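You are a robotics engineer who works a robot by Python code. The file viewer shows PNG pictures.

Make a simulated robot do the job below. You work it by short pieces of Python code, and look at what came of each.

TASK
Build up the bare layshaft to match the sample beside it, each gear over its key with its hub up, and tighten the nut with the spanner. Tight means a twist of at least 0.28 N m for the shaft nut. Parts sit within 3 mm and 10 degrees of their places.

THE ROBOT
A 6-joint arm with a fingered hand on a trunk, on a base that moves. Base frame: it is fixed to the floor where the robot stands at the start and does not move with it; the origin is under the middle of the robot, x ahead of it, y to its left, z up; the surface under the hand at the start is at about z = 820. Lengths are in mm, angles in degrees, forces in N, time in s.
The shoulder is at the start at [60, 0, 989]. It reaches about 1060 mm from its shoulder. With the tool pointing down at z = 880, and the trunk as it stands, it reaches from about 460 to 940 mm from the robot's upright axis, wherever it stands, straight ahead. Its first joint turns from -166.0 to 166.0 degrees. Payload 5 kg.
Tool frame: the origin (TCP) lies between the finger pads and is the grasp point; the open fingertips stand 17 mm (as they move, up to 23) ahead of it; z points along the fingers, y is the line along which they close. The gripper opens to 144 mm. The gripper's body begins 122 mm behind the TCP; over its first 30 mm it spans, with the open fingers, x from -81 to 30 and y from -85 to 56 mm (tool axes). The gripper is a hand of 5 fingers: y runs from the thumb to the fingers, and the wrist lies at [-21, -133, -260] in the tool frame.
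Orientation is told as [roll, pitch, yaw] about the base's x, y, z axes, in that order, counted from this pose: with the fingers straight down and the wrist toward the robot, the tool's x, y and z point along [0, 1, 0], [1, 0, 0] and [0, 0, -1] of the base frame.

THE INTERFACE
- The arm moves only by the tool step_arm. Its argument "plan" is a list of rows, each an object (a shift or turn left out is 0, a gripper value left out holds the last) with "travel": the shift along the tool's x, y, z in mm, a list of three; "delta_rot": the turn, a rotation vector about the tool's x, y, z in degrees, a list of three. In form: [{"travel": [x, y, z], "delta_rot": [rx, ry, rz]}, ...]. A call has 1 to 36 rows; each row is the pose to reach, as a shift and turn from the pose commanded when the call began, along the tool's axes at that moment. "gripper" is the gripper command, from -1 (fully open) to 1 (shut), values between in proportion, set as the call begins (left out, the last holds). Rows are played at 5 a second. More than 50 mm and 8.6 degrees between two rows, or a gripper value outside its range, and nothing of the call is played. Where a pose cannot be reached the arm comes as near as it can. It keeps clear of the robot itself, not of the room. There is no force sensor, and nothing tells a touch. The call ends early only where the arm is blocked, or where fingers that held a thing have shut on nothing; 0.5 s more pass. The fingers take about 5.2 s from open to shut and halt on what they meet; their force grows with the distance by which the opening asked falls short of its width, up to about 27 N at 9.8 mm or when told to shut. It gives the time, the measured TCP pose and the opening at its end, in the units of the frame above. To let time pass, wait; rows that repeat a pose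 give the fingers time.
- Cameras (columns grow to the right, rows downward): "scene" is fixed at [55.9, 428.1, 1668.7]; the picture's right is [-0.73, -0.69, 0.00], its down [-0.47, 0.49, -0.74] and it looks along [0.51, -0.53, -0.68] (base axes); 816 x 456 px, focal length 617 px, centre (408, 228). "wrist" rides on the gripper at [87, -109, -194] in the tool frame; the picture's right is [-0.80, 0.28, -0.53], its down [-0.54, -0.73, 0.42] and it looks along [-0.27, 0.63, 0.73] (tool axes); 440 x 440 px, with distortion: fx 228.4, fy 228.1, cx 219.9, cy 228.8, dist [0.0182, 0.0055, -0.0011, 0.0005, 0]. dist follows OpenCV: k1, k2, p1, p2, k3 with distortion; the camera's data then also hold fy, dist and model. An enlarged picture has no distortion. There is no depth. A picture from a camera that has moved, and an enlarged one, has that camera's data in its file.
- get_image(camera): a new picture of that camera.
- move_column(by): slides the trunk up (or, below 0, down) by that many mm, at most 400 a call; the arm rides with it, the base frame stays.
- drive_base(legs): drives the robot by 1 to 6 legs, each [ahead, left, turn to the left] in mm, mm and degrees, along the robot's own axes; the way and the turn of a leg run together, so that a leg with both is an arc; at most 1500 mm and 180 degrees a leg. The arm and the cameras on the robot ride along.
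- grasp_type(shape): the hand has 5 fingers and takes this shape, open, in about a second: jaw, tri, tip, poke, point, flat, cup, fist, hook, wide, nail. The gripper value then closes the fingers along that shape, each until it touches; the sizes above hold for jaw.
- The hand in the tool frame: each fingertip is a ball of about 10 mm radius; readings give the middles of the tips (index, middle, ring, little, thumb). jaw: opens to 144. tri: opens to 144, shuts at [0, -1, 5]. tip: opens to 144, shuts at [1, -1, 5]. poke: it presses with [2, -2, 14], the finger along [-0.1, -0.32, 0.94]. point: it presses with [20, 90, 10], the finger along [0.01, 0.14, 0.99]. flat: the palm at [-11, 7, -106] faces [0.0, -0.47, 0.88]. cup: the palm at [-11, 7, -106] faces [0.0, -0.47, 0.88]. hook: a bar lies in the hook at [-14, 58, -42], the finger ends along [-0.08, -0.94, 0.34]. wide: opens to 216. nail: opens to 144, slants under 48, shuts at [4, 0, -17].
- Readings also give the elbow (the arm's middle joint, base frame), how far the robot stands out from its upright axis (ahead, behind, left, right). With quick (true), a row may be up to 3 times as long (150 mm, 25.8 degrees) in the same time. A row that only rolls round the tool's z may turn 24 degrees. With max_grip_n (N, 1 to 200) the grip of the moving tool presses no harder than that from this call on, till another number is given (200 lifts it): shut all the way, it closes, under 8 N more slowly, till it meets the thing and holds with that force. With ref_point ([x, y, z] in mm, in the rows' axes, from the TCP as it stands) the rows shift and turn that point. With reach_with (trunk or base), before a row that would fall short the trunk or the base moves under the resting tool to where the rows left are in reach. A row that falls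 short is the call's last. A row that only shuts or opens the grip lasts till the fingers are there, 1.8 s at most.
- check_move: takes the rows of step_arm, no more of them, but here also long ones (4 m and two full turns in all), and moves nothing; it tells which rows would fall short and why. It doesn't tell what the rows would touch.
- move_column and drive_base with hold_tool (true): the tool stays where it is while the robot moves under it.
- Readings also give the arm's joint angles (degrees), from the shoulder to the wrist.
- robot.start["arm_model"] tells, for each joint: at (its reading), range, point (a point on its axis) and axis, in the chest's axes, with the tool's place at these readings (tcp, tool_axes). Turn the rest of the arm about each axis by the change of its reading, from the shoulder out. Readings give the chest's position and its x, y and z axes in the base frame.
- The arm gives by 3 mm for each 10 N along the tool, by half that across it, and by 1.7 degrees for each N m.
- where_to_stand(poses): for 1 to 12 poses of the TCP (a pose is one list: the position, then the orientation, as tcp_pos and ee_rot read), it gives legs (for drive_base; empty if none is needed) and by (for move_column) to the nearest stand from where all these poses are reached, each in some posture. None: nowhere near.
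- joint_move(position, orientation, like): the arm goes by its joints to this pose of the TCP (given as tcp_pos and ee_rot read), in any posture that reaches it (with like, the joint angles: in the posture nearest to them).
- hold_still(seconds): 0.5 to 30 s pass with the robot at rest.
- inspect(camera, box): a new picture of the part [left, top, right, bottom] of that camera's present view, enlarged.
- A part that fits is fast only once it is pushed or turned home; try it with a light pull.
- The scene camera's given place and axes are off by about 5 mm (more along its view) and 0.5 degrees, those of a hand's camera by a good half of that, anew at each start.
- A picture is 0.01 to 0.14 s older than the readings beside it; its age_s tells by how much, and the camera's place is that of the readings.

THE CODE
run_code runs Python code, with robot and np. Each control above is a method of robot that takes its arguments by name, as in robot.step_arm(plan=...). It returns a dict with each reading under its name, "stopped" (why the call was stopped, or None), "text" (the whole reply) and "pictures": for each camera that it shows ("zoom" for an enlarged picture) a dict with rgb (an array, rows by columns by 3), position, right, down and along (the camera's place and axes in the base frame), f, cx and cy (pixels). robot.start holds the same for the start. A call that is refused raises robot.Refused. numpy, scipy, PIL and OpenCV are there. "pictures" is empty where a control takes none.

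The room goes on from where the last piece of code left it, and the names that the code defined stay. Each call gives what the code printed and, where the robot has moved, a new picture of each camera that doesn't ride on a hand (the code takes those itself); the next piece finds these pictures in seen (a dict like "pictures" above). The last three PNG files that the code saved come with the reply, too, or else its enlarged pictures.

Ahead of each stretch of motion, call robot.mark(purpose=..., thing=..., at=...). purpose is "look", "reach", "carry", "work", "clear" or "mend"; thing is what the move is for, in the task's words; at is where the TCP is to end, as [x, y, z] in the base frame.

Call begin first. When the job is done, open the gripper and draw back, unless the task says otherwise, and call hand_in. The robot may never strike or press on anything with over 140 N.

Request:
begin()

```text
The code runs in /workdir/runs/start0.
clock: 0.0
tcp_pos: [538.3, 9.2, 1245.5]
ee_rot: [0.1, 0.1, -0.1]
grip_width: 143.7
shape: jaw
fingertips: [[8.8, 81.2, 4.8], [-15.7, 81.6, 5.8], [-39.5, 83.6, 0.1], [-61.8, 79.8, -25.8], [-0.7, -83.2, 2.8]]
joint angles: [2.0, -11.8, 0.0, 84.0, -23.0, 84.0, -26.2]
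elbow: [27.6, 1.1, 1342.8]
trunk travel left (down, up): [-398.0, 192.0]
robot x, y, heading: [3.4, -0.0, 0.1]
stands out: [646.0, 319.0, 319.0, 319.0]
chest position: [0.3, 1.3, 988.8]
chest axes: [[1.0, 0.0, -0.0004], [0.0, 1.0, -0.0004], [0.0004, 0.0004, 1.0]]
at 0 s; pictures: scene
```

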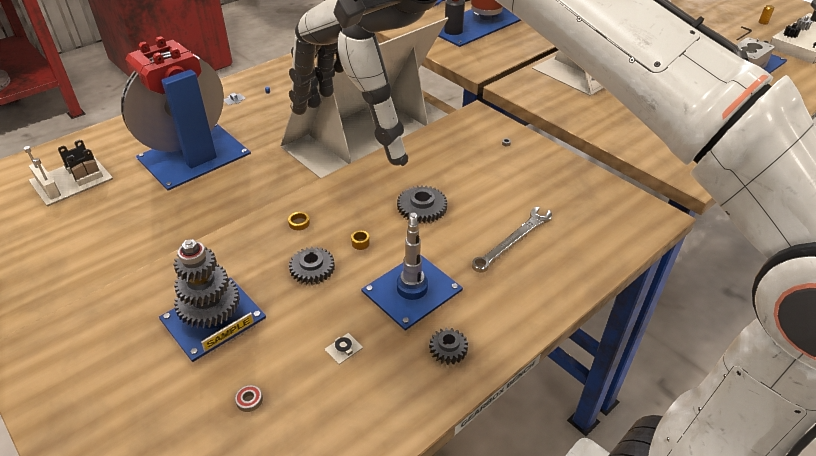

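```python
from PIL import Image
import cv2, json
def sv(p,name,scale=1):
    im=Image.fromarray(np.asarray(p['rgb'] if isinstance(p,dict) else p).astype(np.uint8))
    if scale!=1: im=im.resize((int(im.width*scale),int(im.height*scale)),Image.LANCZOS)
    im.save(name)
print(robot.start.keys())
print(robot.start['arm_model'])
print({k:v for k,v in robot.start['pictures']['scene'].items() if k!='rgb'})
r=robot.inspect(camera='scene',box=[150,225,280,365]); zs=r['pictures']['zoom']; print(r['text']); print({k:v for k,v in zs.items() if k!='rgb'}, zs['rgb'].shape); sv(zs,'a.png')
r=robot.inspect(camera='scene',box=[350,180,480,330]); zb=r['pictures']['zoom']; sv(zb,'b.png')
r=robot.get_image(camera='wrist'); w0=r['pictures']['wrist']; sv(w0,'c.png',2); print({k:v for k,v in w0.items() if k!='rgb'})
```

```text
dict_keys(['stopped', 'text', 'clock', 'tcp_pos', 'ee_rot', 'grip_width', 'shape', 'fingertips', 'joint angles', 'elbow', 'trunk travel left (down, up)', 'robot x, y, heading', 'stands out', 'chest position', 'chest axes', 'pictures', 'arm_model'])
{'at': [1.98, -11.76, 0.0, 83.97, -22.98, 83.99, -26.23], 'range': [[-164.0, 164.0], [-84.0, 118.0], [0.0, 0.0], [2.0, 147.0], [-164.0, 164.0], [-164.0, 164.0], [-172.0, 172.0]], 'point': [[59.6, -0.3, -171.4], [59.6, -0.4, 0.3], [37.9, 0.3, 104.2], [25.7, 0.6, 354.5], [138.6, -3.3, 432.0], [404.1, -12.5, 517.3], [446.2, -12.5, 461.4]], 'axis': [[0.0004, 0.0004, -1.0], [0.0345, 0.9994, 0.0004], [0.0, 0.0, 0.0], [0.0345, 0.9994, 0.0004], [0.9515, -0.033, 0.3059], [0.6068, 0.7768, -0.1685], [0.6022, 0.0003, -0.7983]], 'slides': [False, False, False, False, False, False, False], 'tcp': [537.5, 8.9, 257.2], 'tool_axes': [[0.0001, 1.0, 0.0004], [1.0, -0.0001, 0.0005], [0.0005, 0.0004, -1.0]]}
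{'position': array([  55.9,  428.1, 1668.7]), 'right': array([-0.7252, -0.6886,  0.    ]), 'down': array([-0.4656,  0.4903, -0.7368]), 'along': array([ 0.5073, -0.5343, -0.6762]), 'f': 616.7, 'cx': 408.0, 'cy': 228.0, 'age_s': 0.12}
3.26 times; it has an f, cx and cy of its own
{'position': array([  55.9,  428.1, 1668.7]), 'right': array([-0.7252, -0.6886,  0.    ]), 'down': array([-0.4656,  0.4903, -0.7368]), 'along': array([ 0.5073, -0.5343, -0.6762]), 'f': 2008.7, 'cx': 1036.6, 'cy': 9.8, 'age_s': 0.12} (456, 816, 3)
{'position': array([ 430.5,   97.1, 1439.4]), 'right': array([ 0.2838, -0.7965,  0.5339]), 'down': array([-0.7269, -0.5418, -0.422 ]), 'along': array([ 0.6254, -0.2682, -0.7327]), 'f': 228.4, 'cx': 219.9, 'cy': 228.8, 'fy': 228.1, 'dist': array([ 0.0182,  0.0055, -0.0011,  0.0005,  0.    ]), 'model': 'radial', 'age_s': 0.113}
at 0 s; pictures: a.png, b.png, c.png
```

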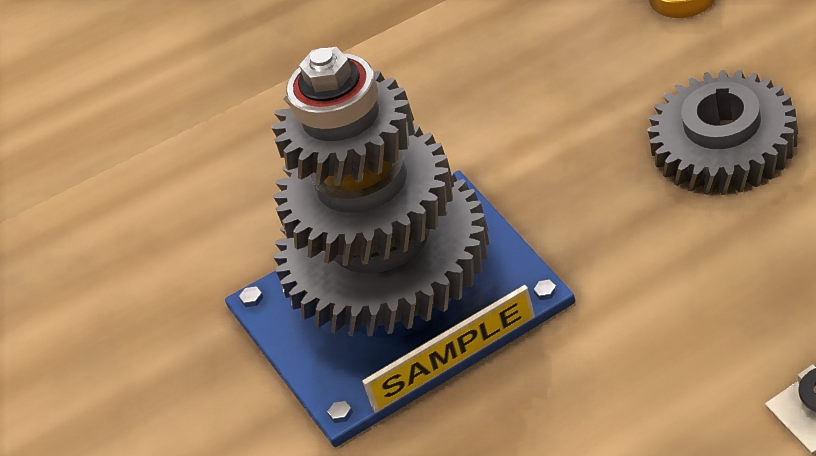

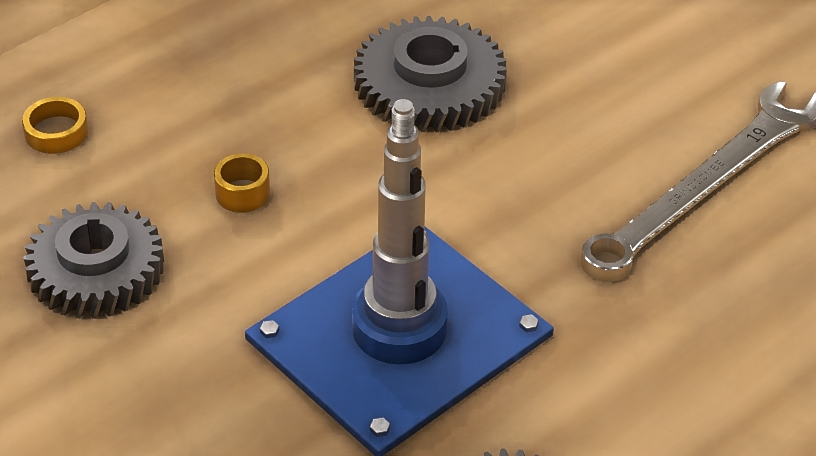

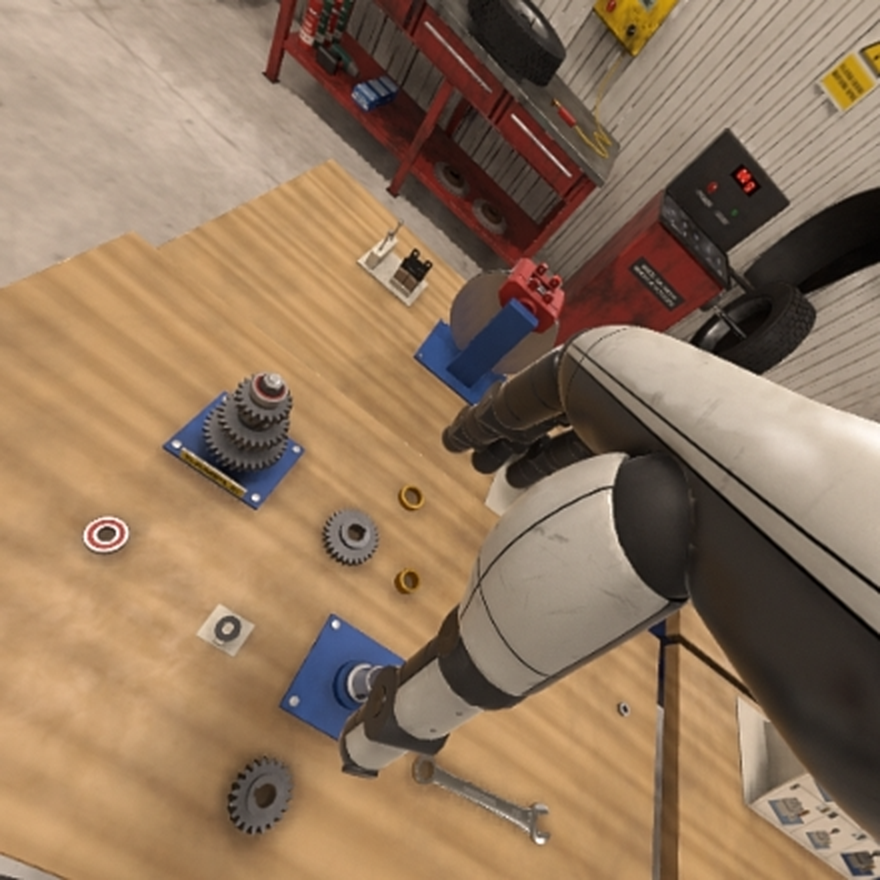

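```python
def zoom(cam,u,v,w=136,h=76):
    r=robot.inspect(camera=cam,box=[u-w/2,v-h/2,u+w/2,v+h/2]); return r['pictures']['zoom']
Z={}
for k,(u,v) in dict(samp_top=(200,270),samp_bot=(210,320),shaft_top=(412,245),shaft_bot=(412,290),big=(422,203),mid=(325,255),sp=(330,232),small=(448,346),wash=(343,347),bear=(249,398),span=(512,240),nut=(506,143)).items():
    Z[k]=zoom('scene',u,v)
sv(Z['samp_top'],'a.png',2); sv(Z['shaft_top'],'b.png',2); sv(Z['shaft_bot'],'c.png',2)
```

```text
at 0 s; pictures: a.png, b.png, c.png
```

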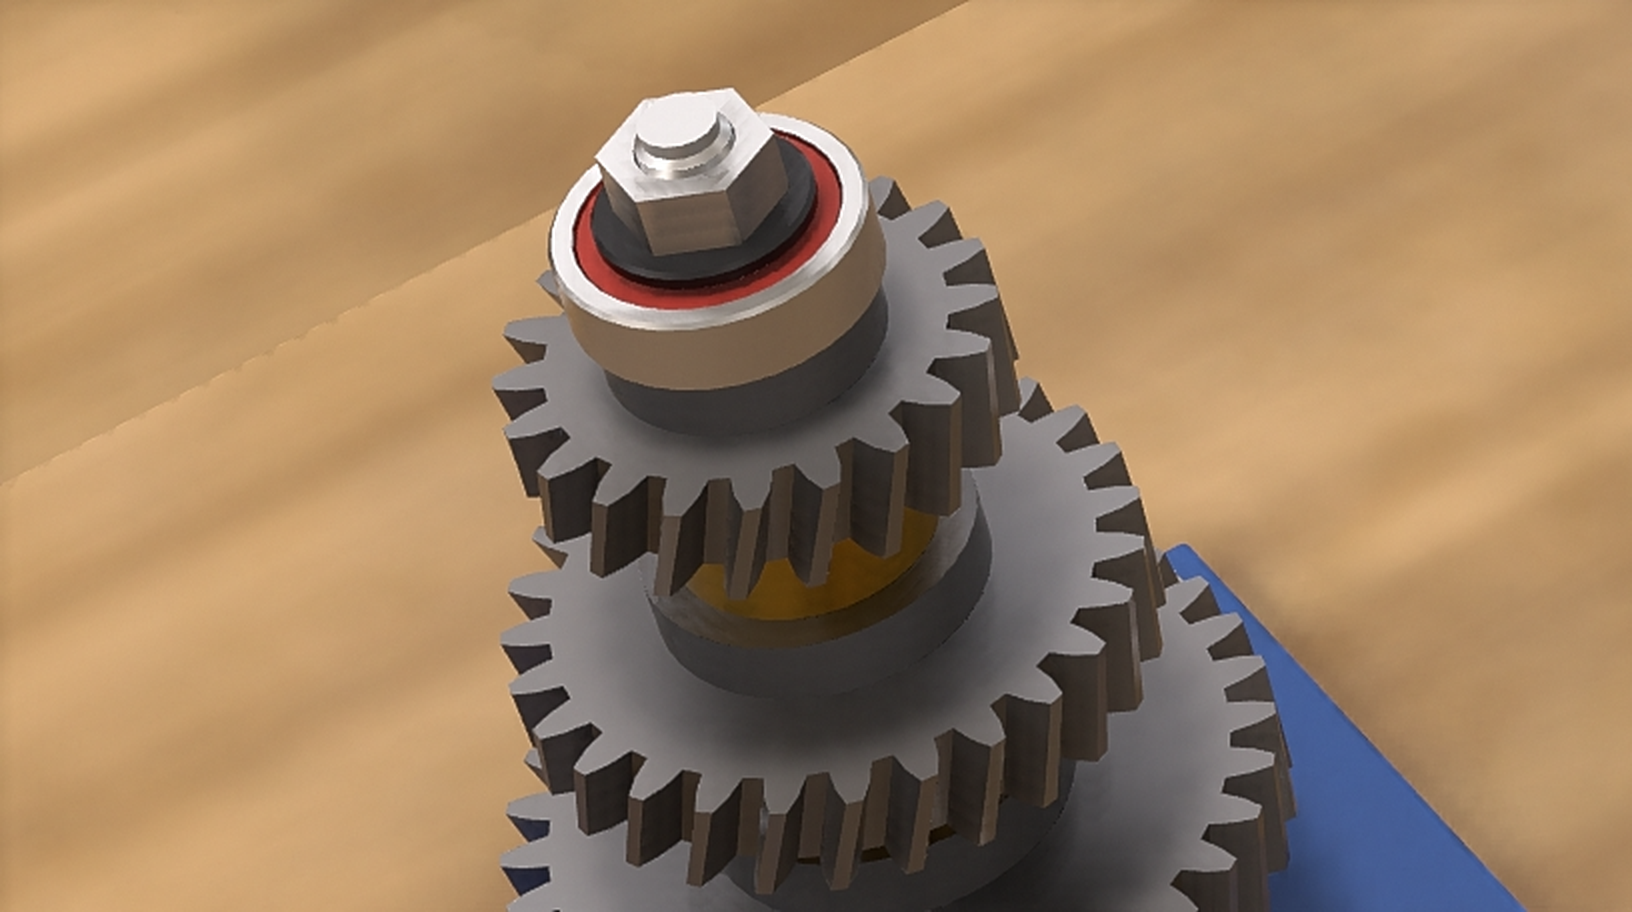

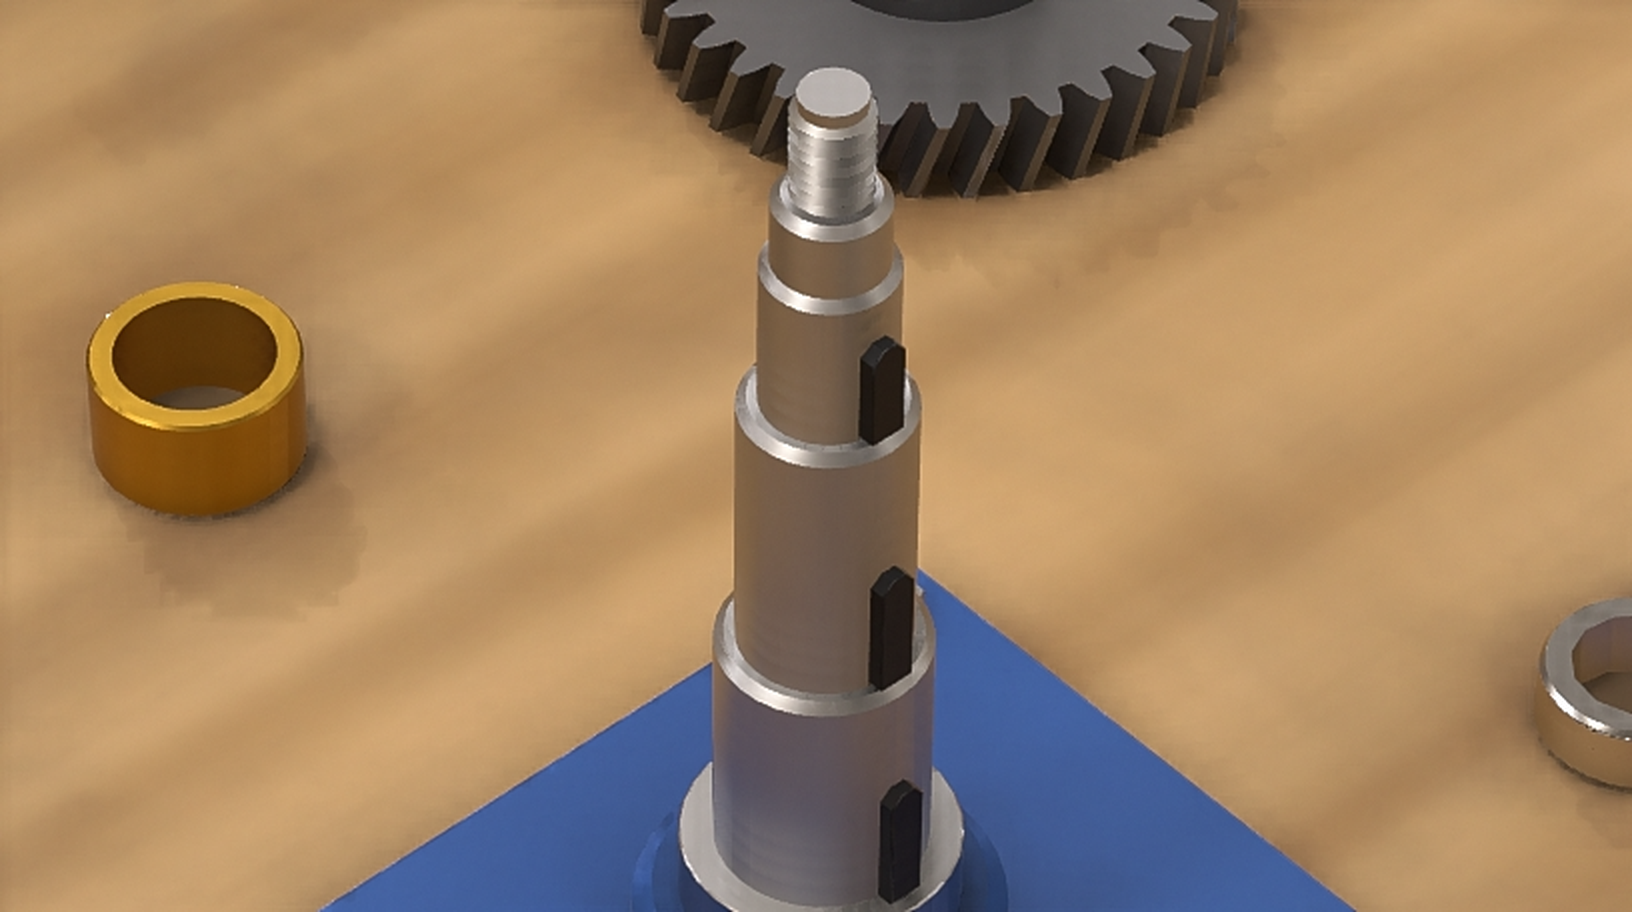

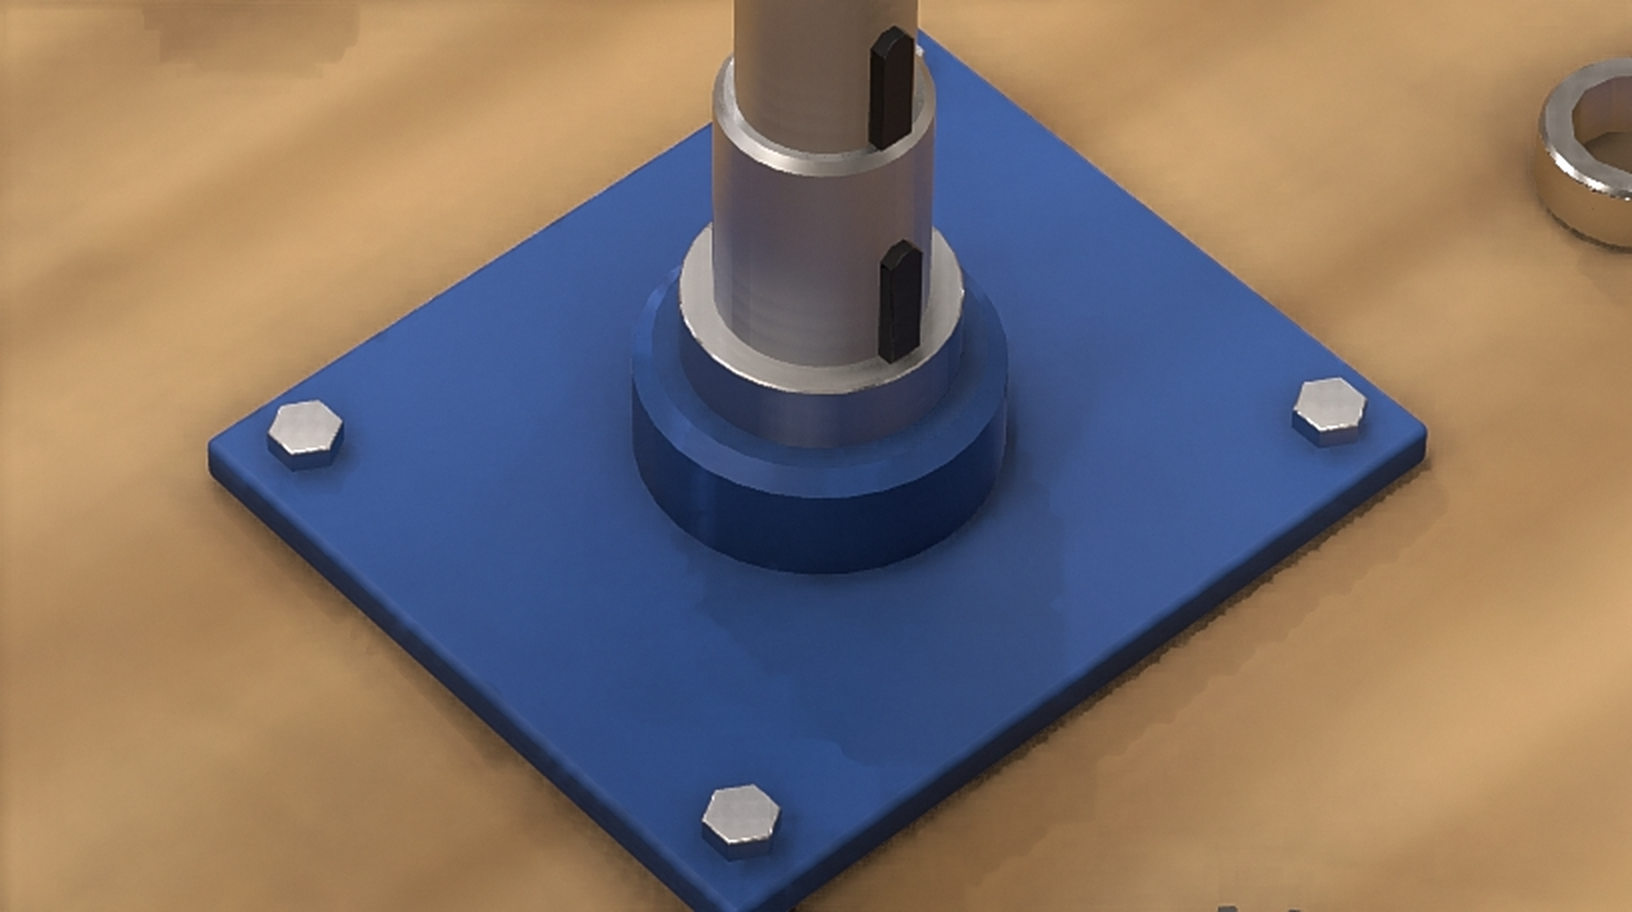

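```python
sv(Z['big'],'a.png',2); sv(Z['mid'],'b.png',2); sv(Z['small'],'c.png',2)
```

```text
at 0 s; pictures: a.png, b.png, c.png
```

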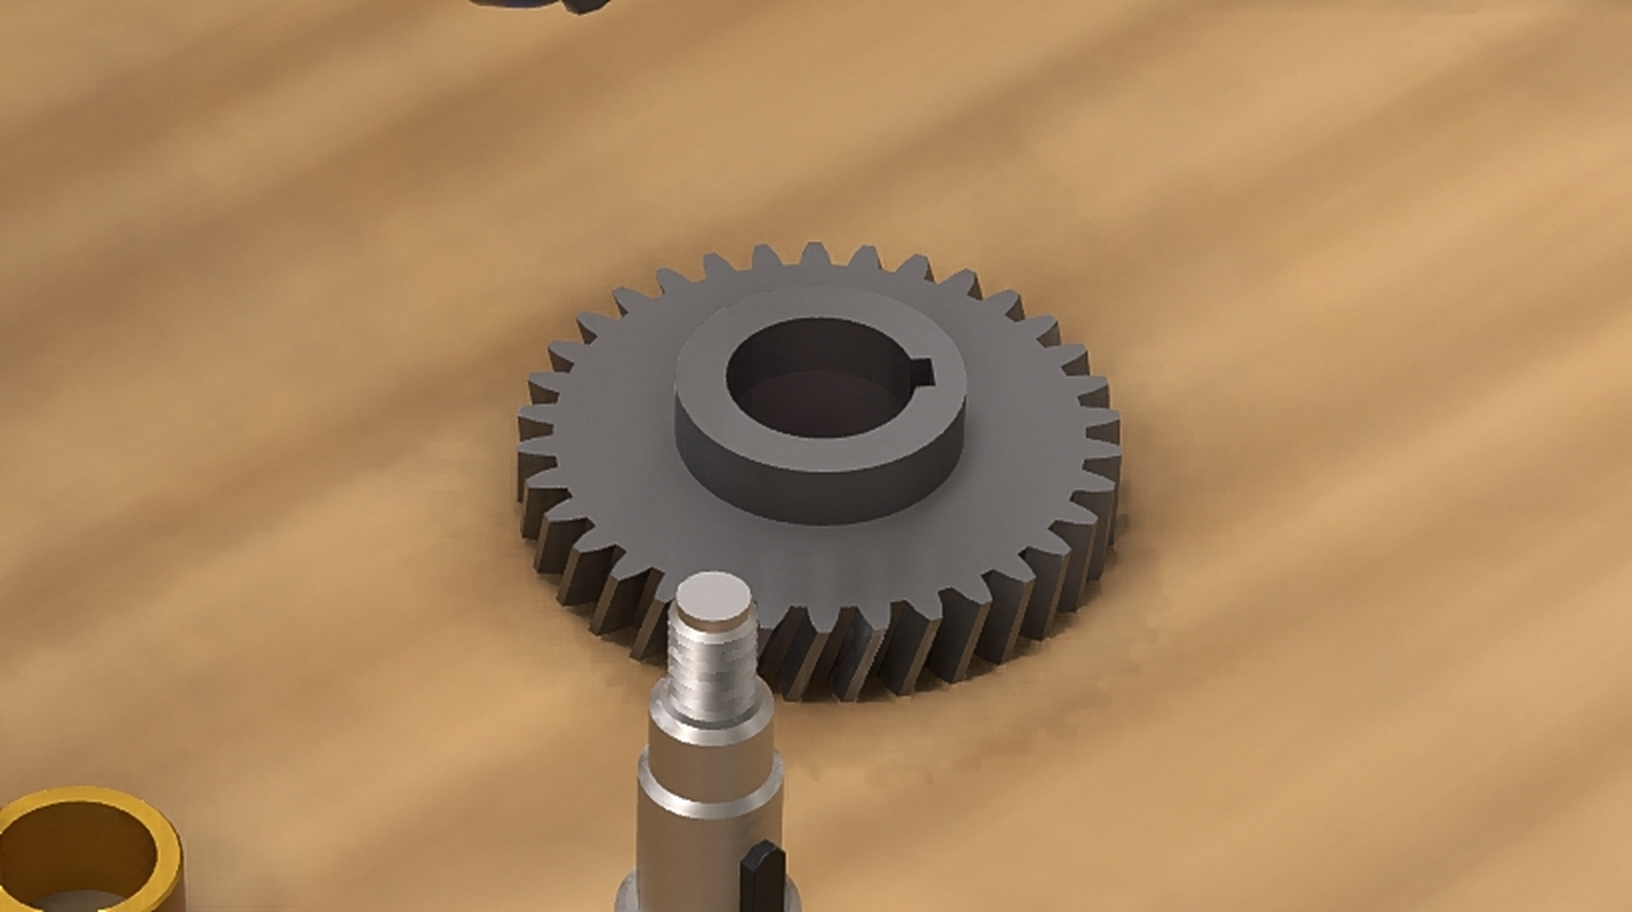

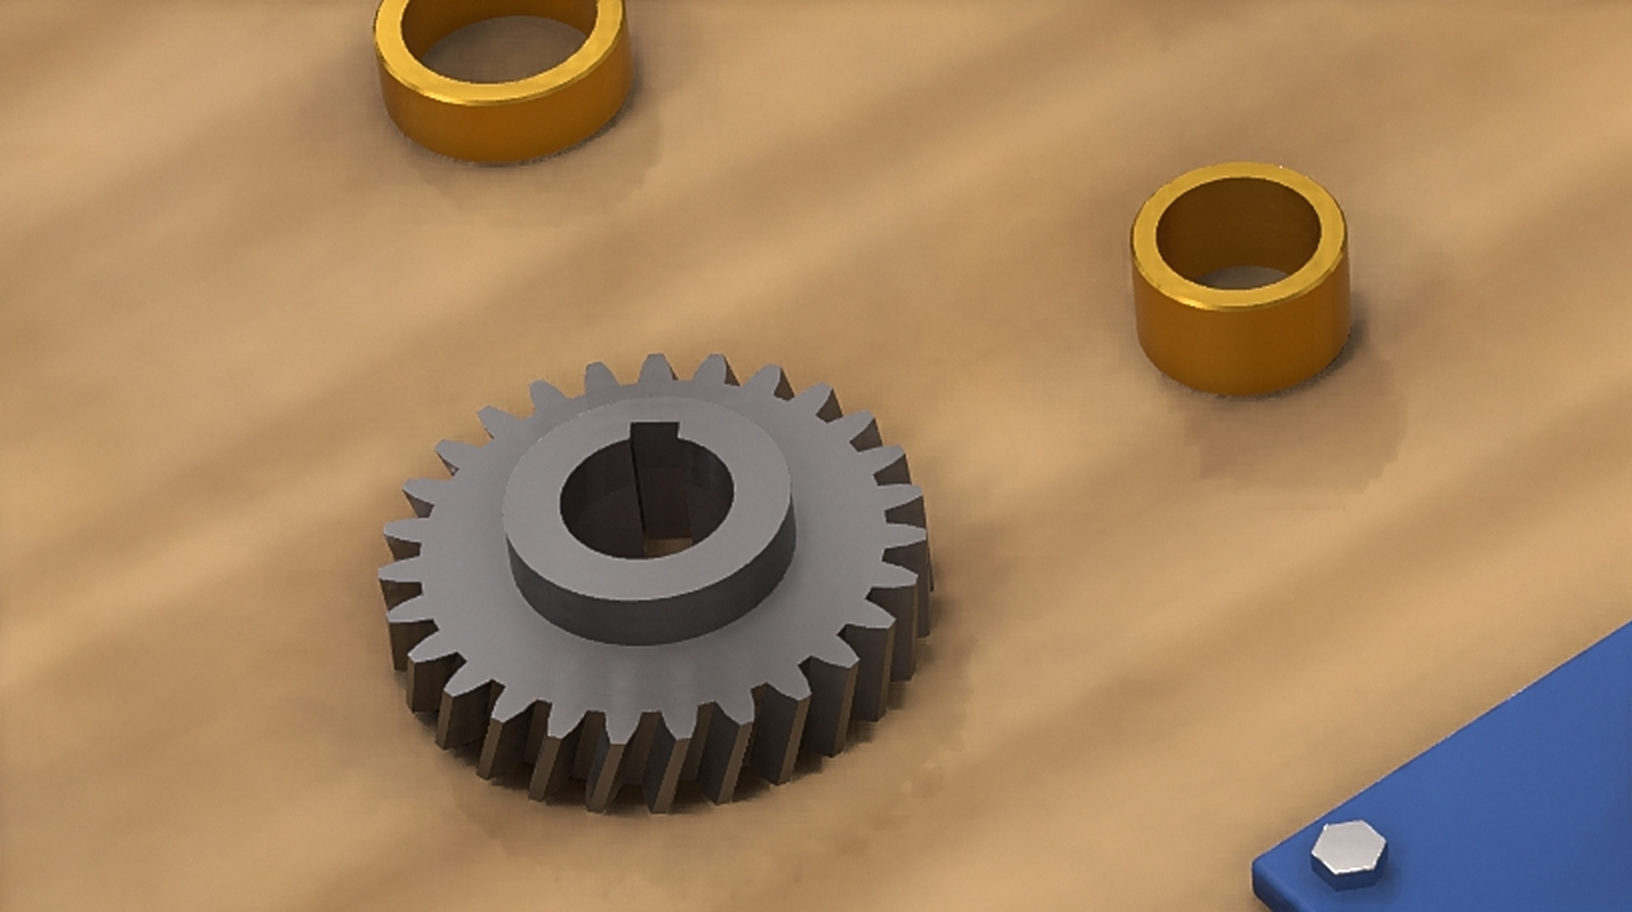

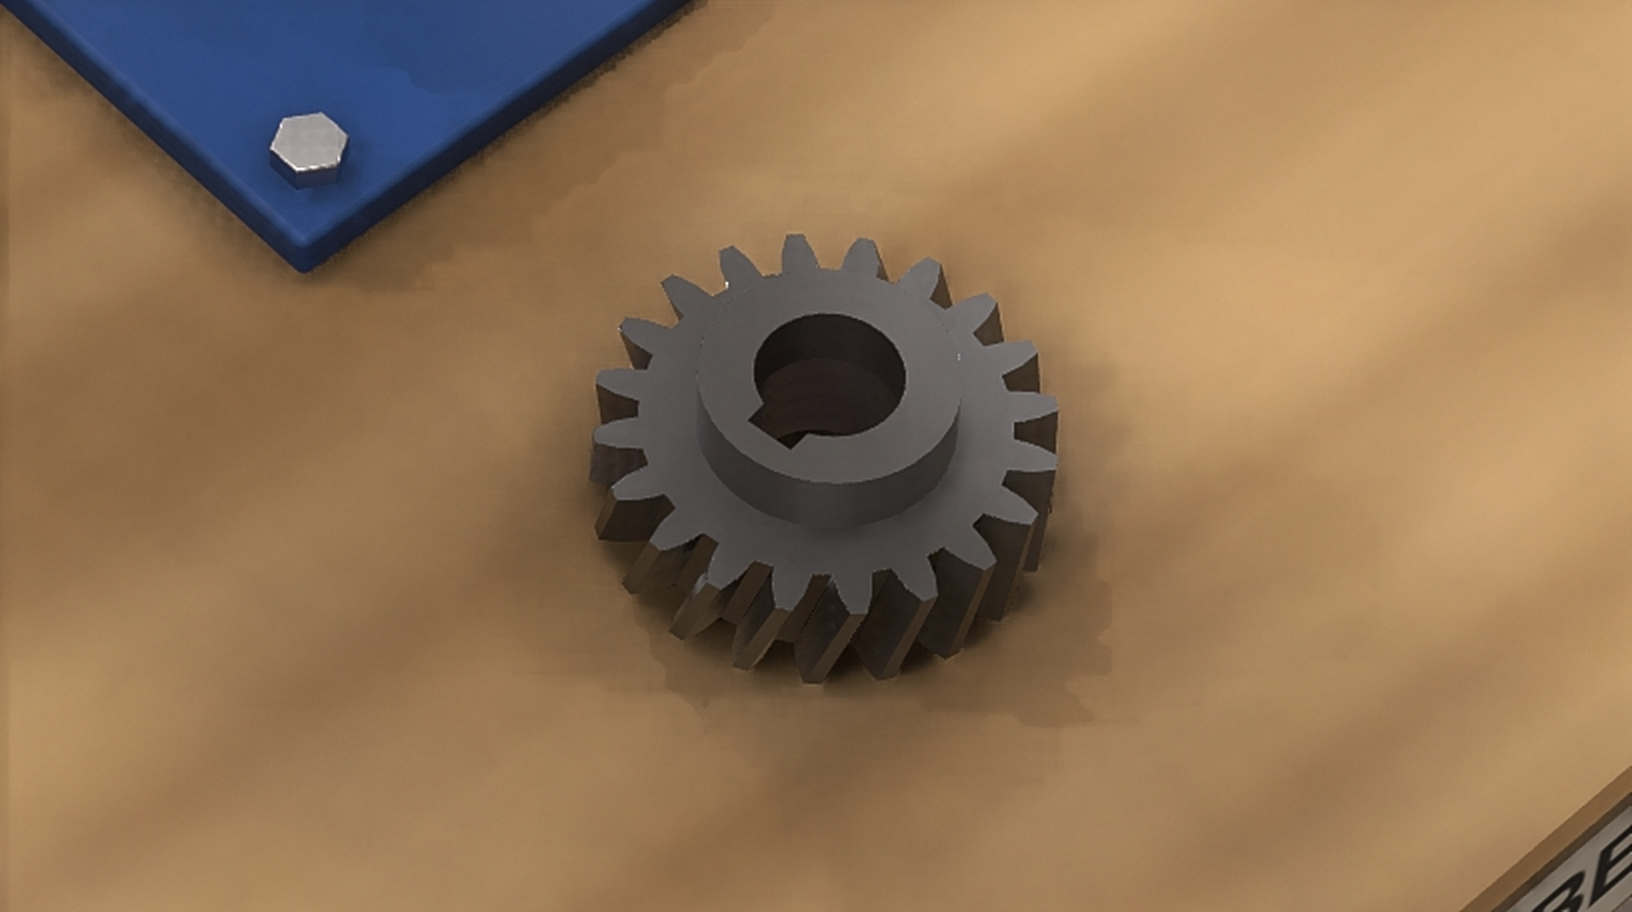

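```python
sv(Z['wash'],'a.png',2); sv(Z['span'],'b.png',2); sv(Z['nut'],'c.png',2)
```

```text
at 0 s; pictures: a.png, b.png, c.png
```

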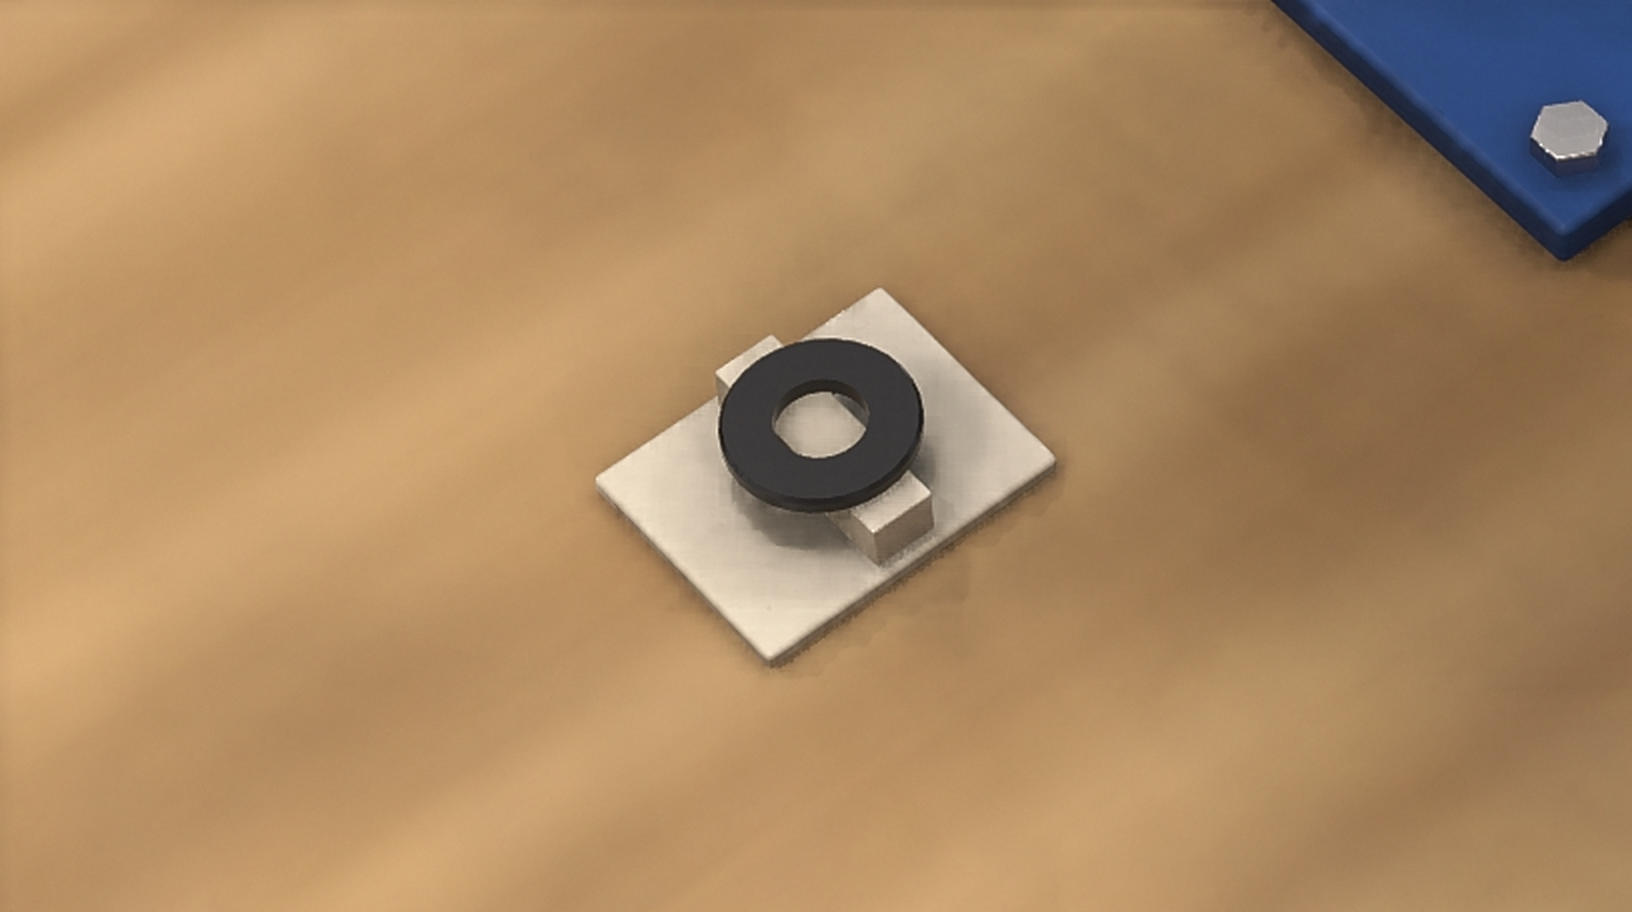

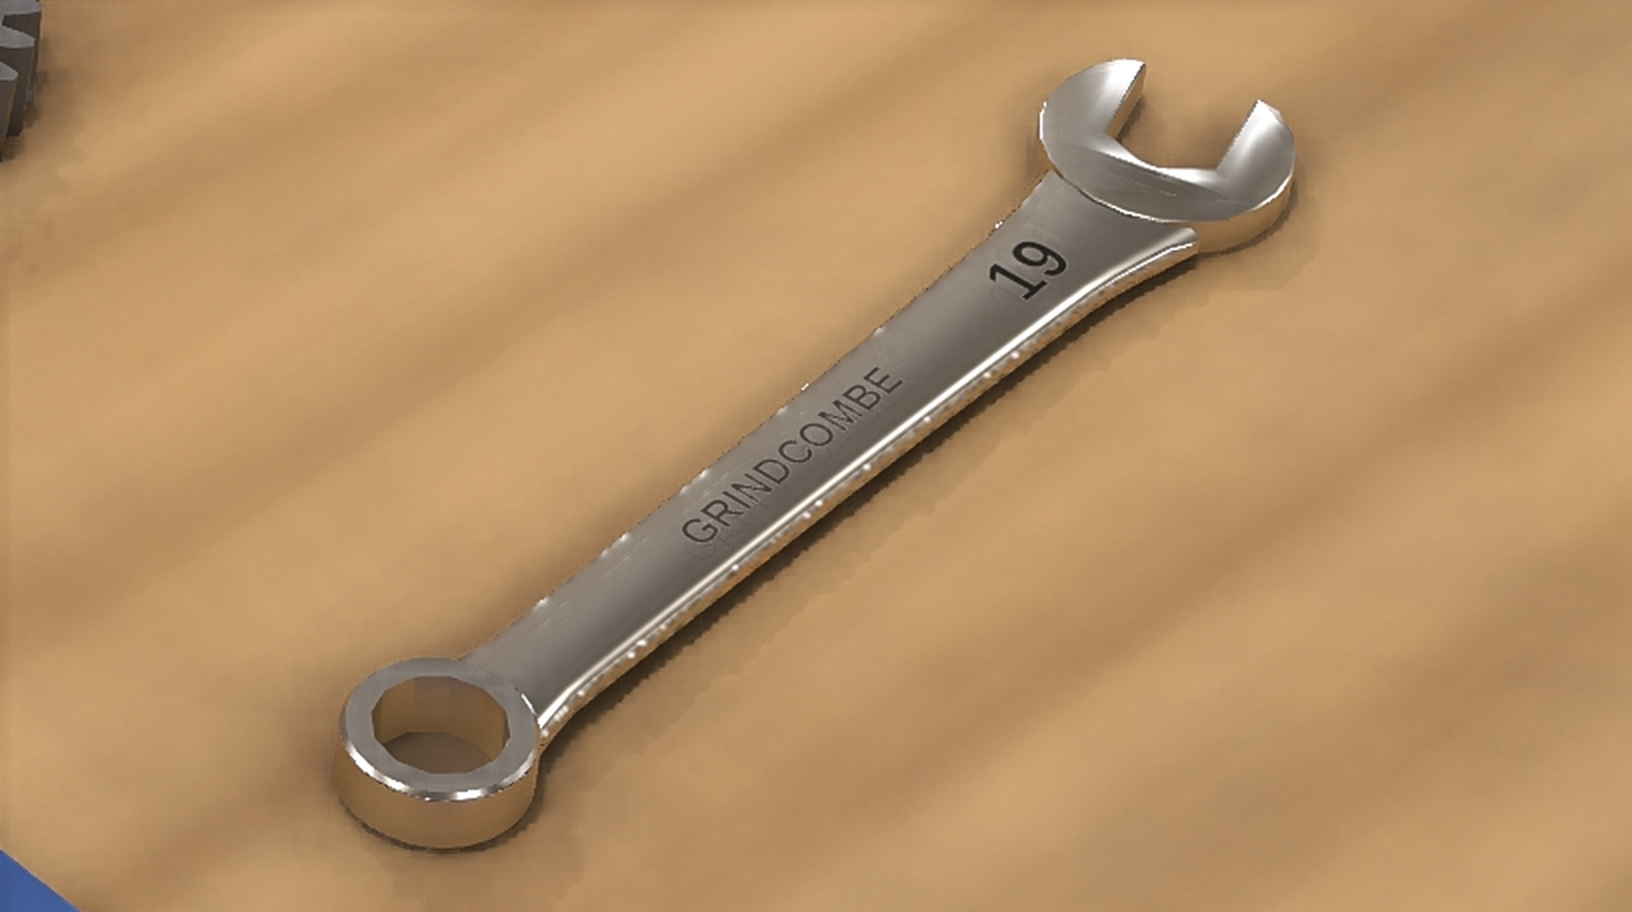

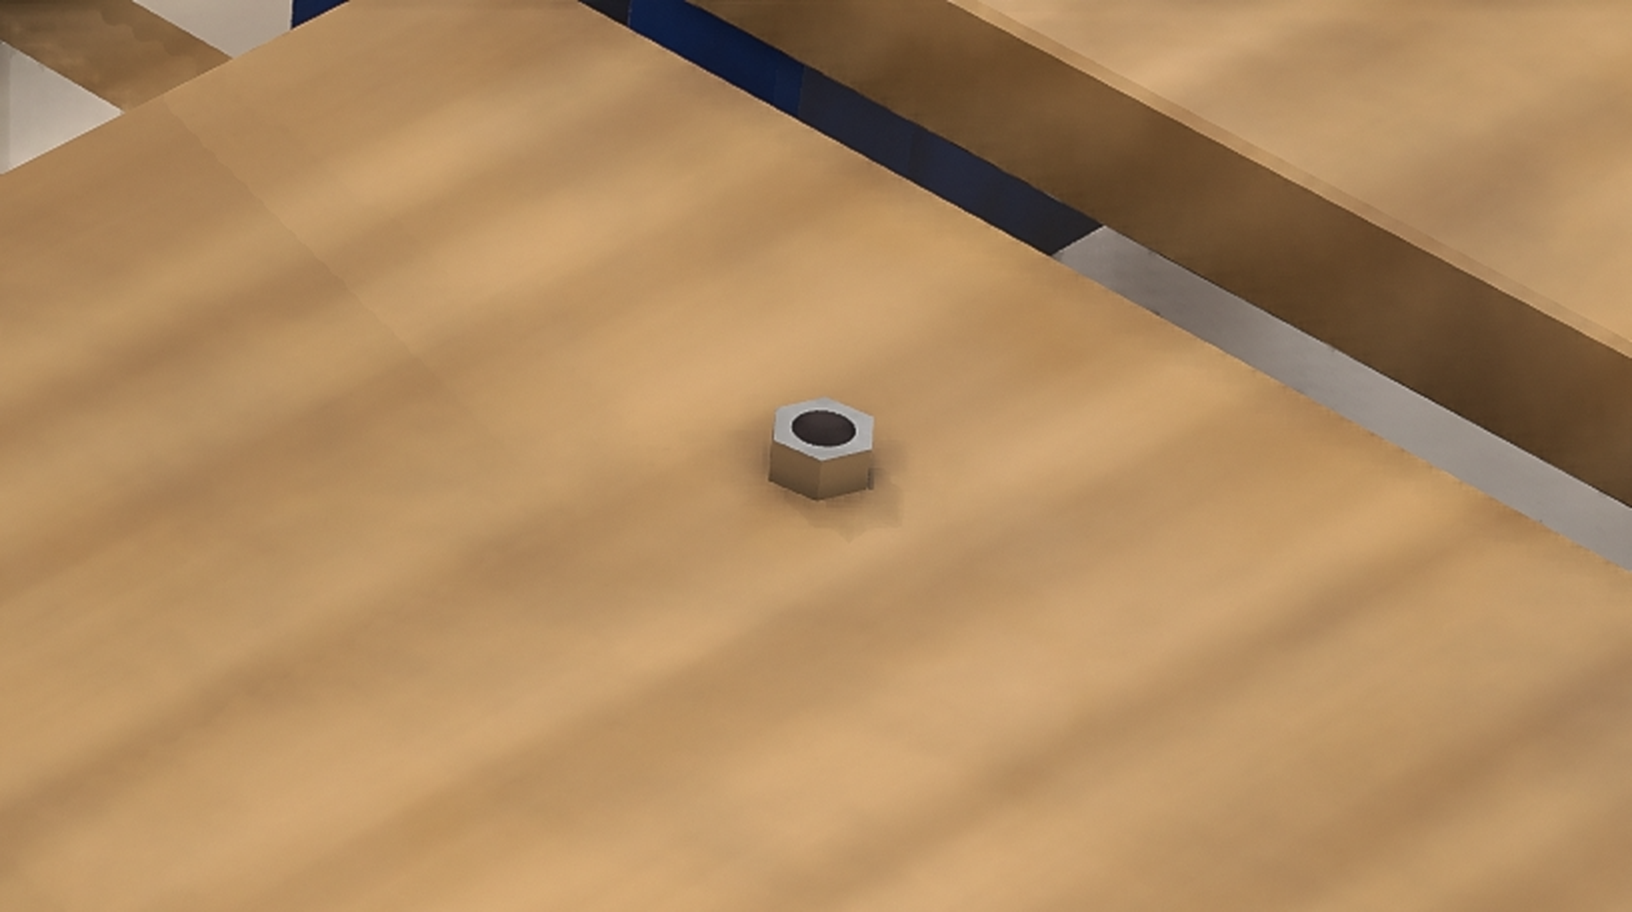

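```python
sv(Z['bear'],'a.png',2); sv(Z['sp'],'b.png',2); sv(Z['samp_bot'],'c.png',2)
```

```text
at 0 s; pictures: a.png, b.png, c.png
```

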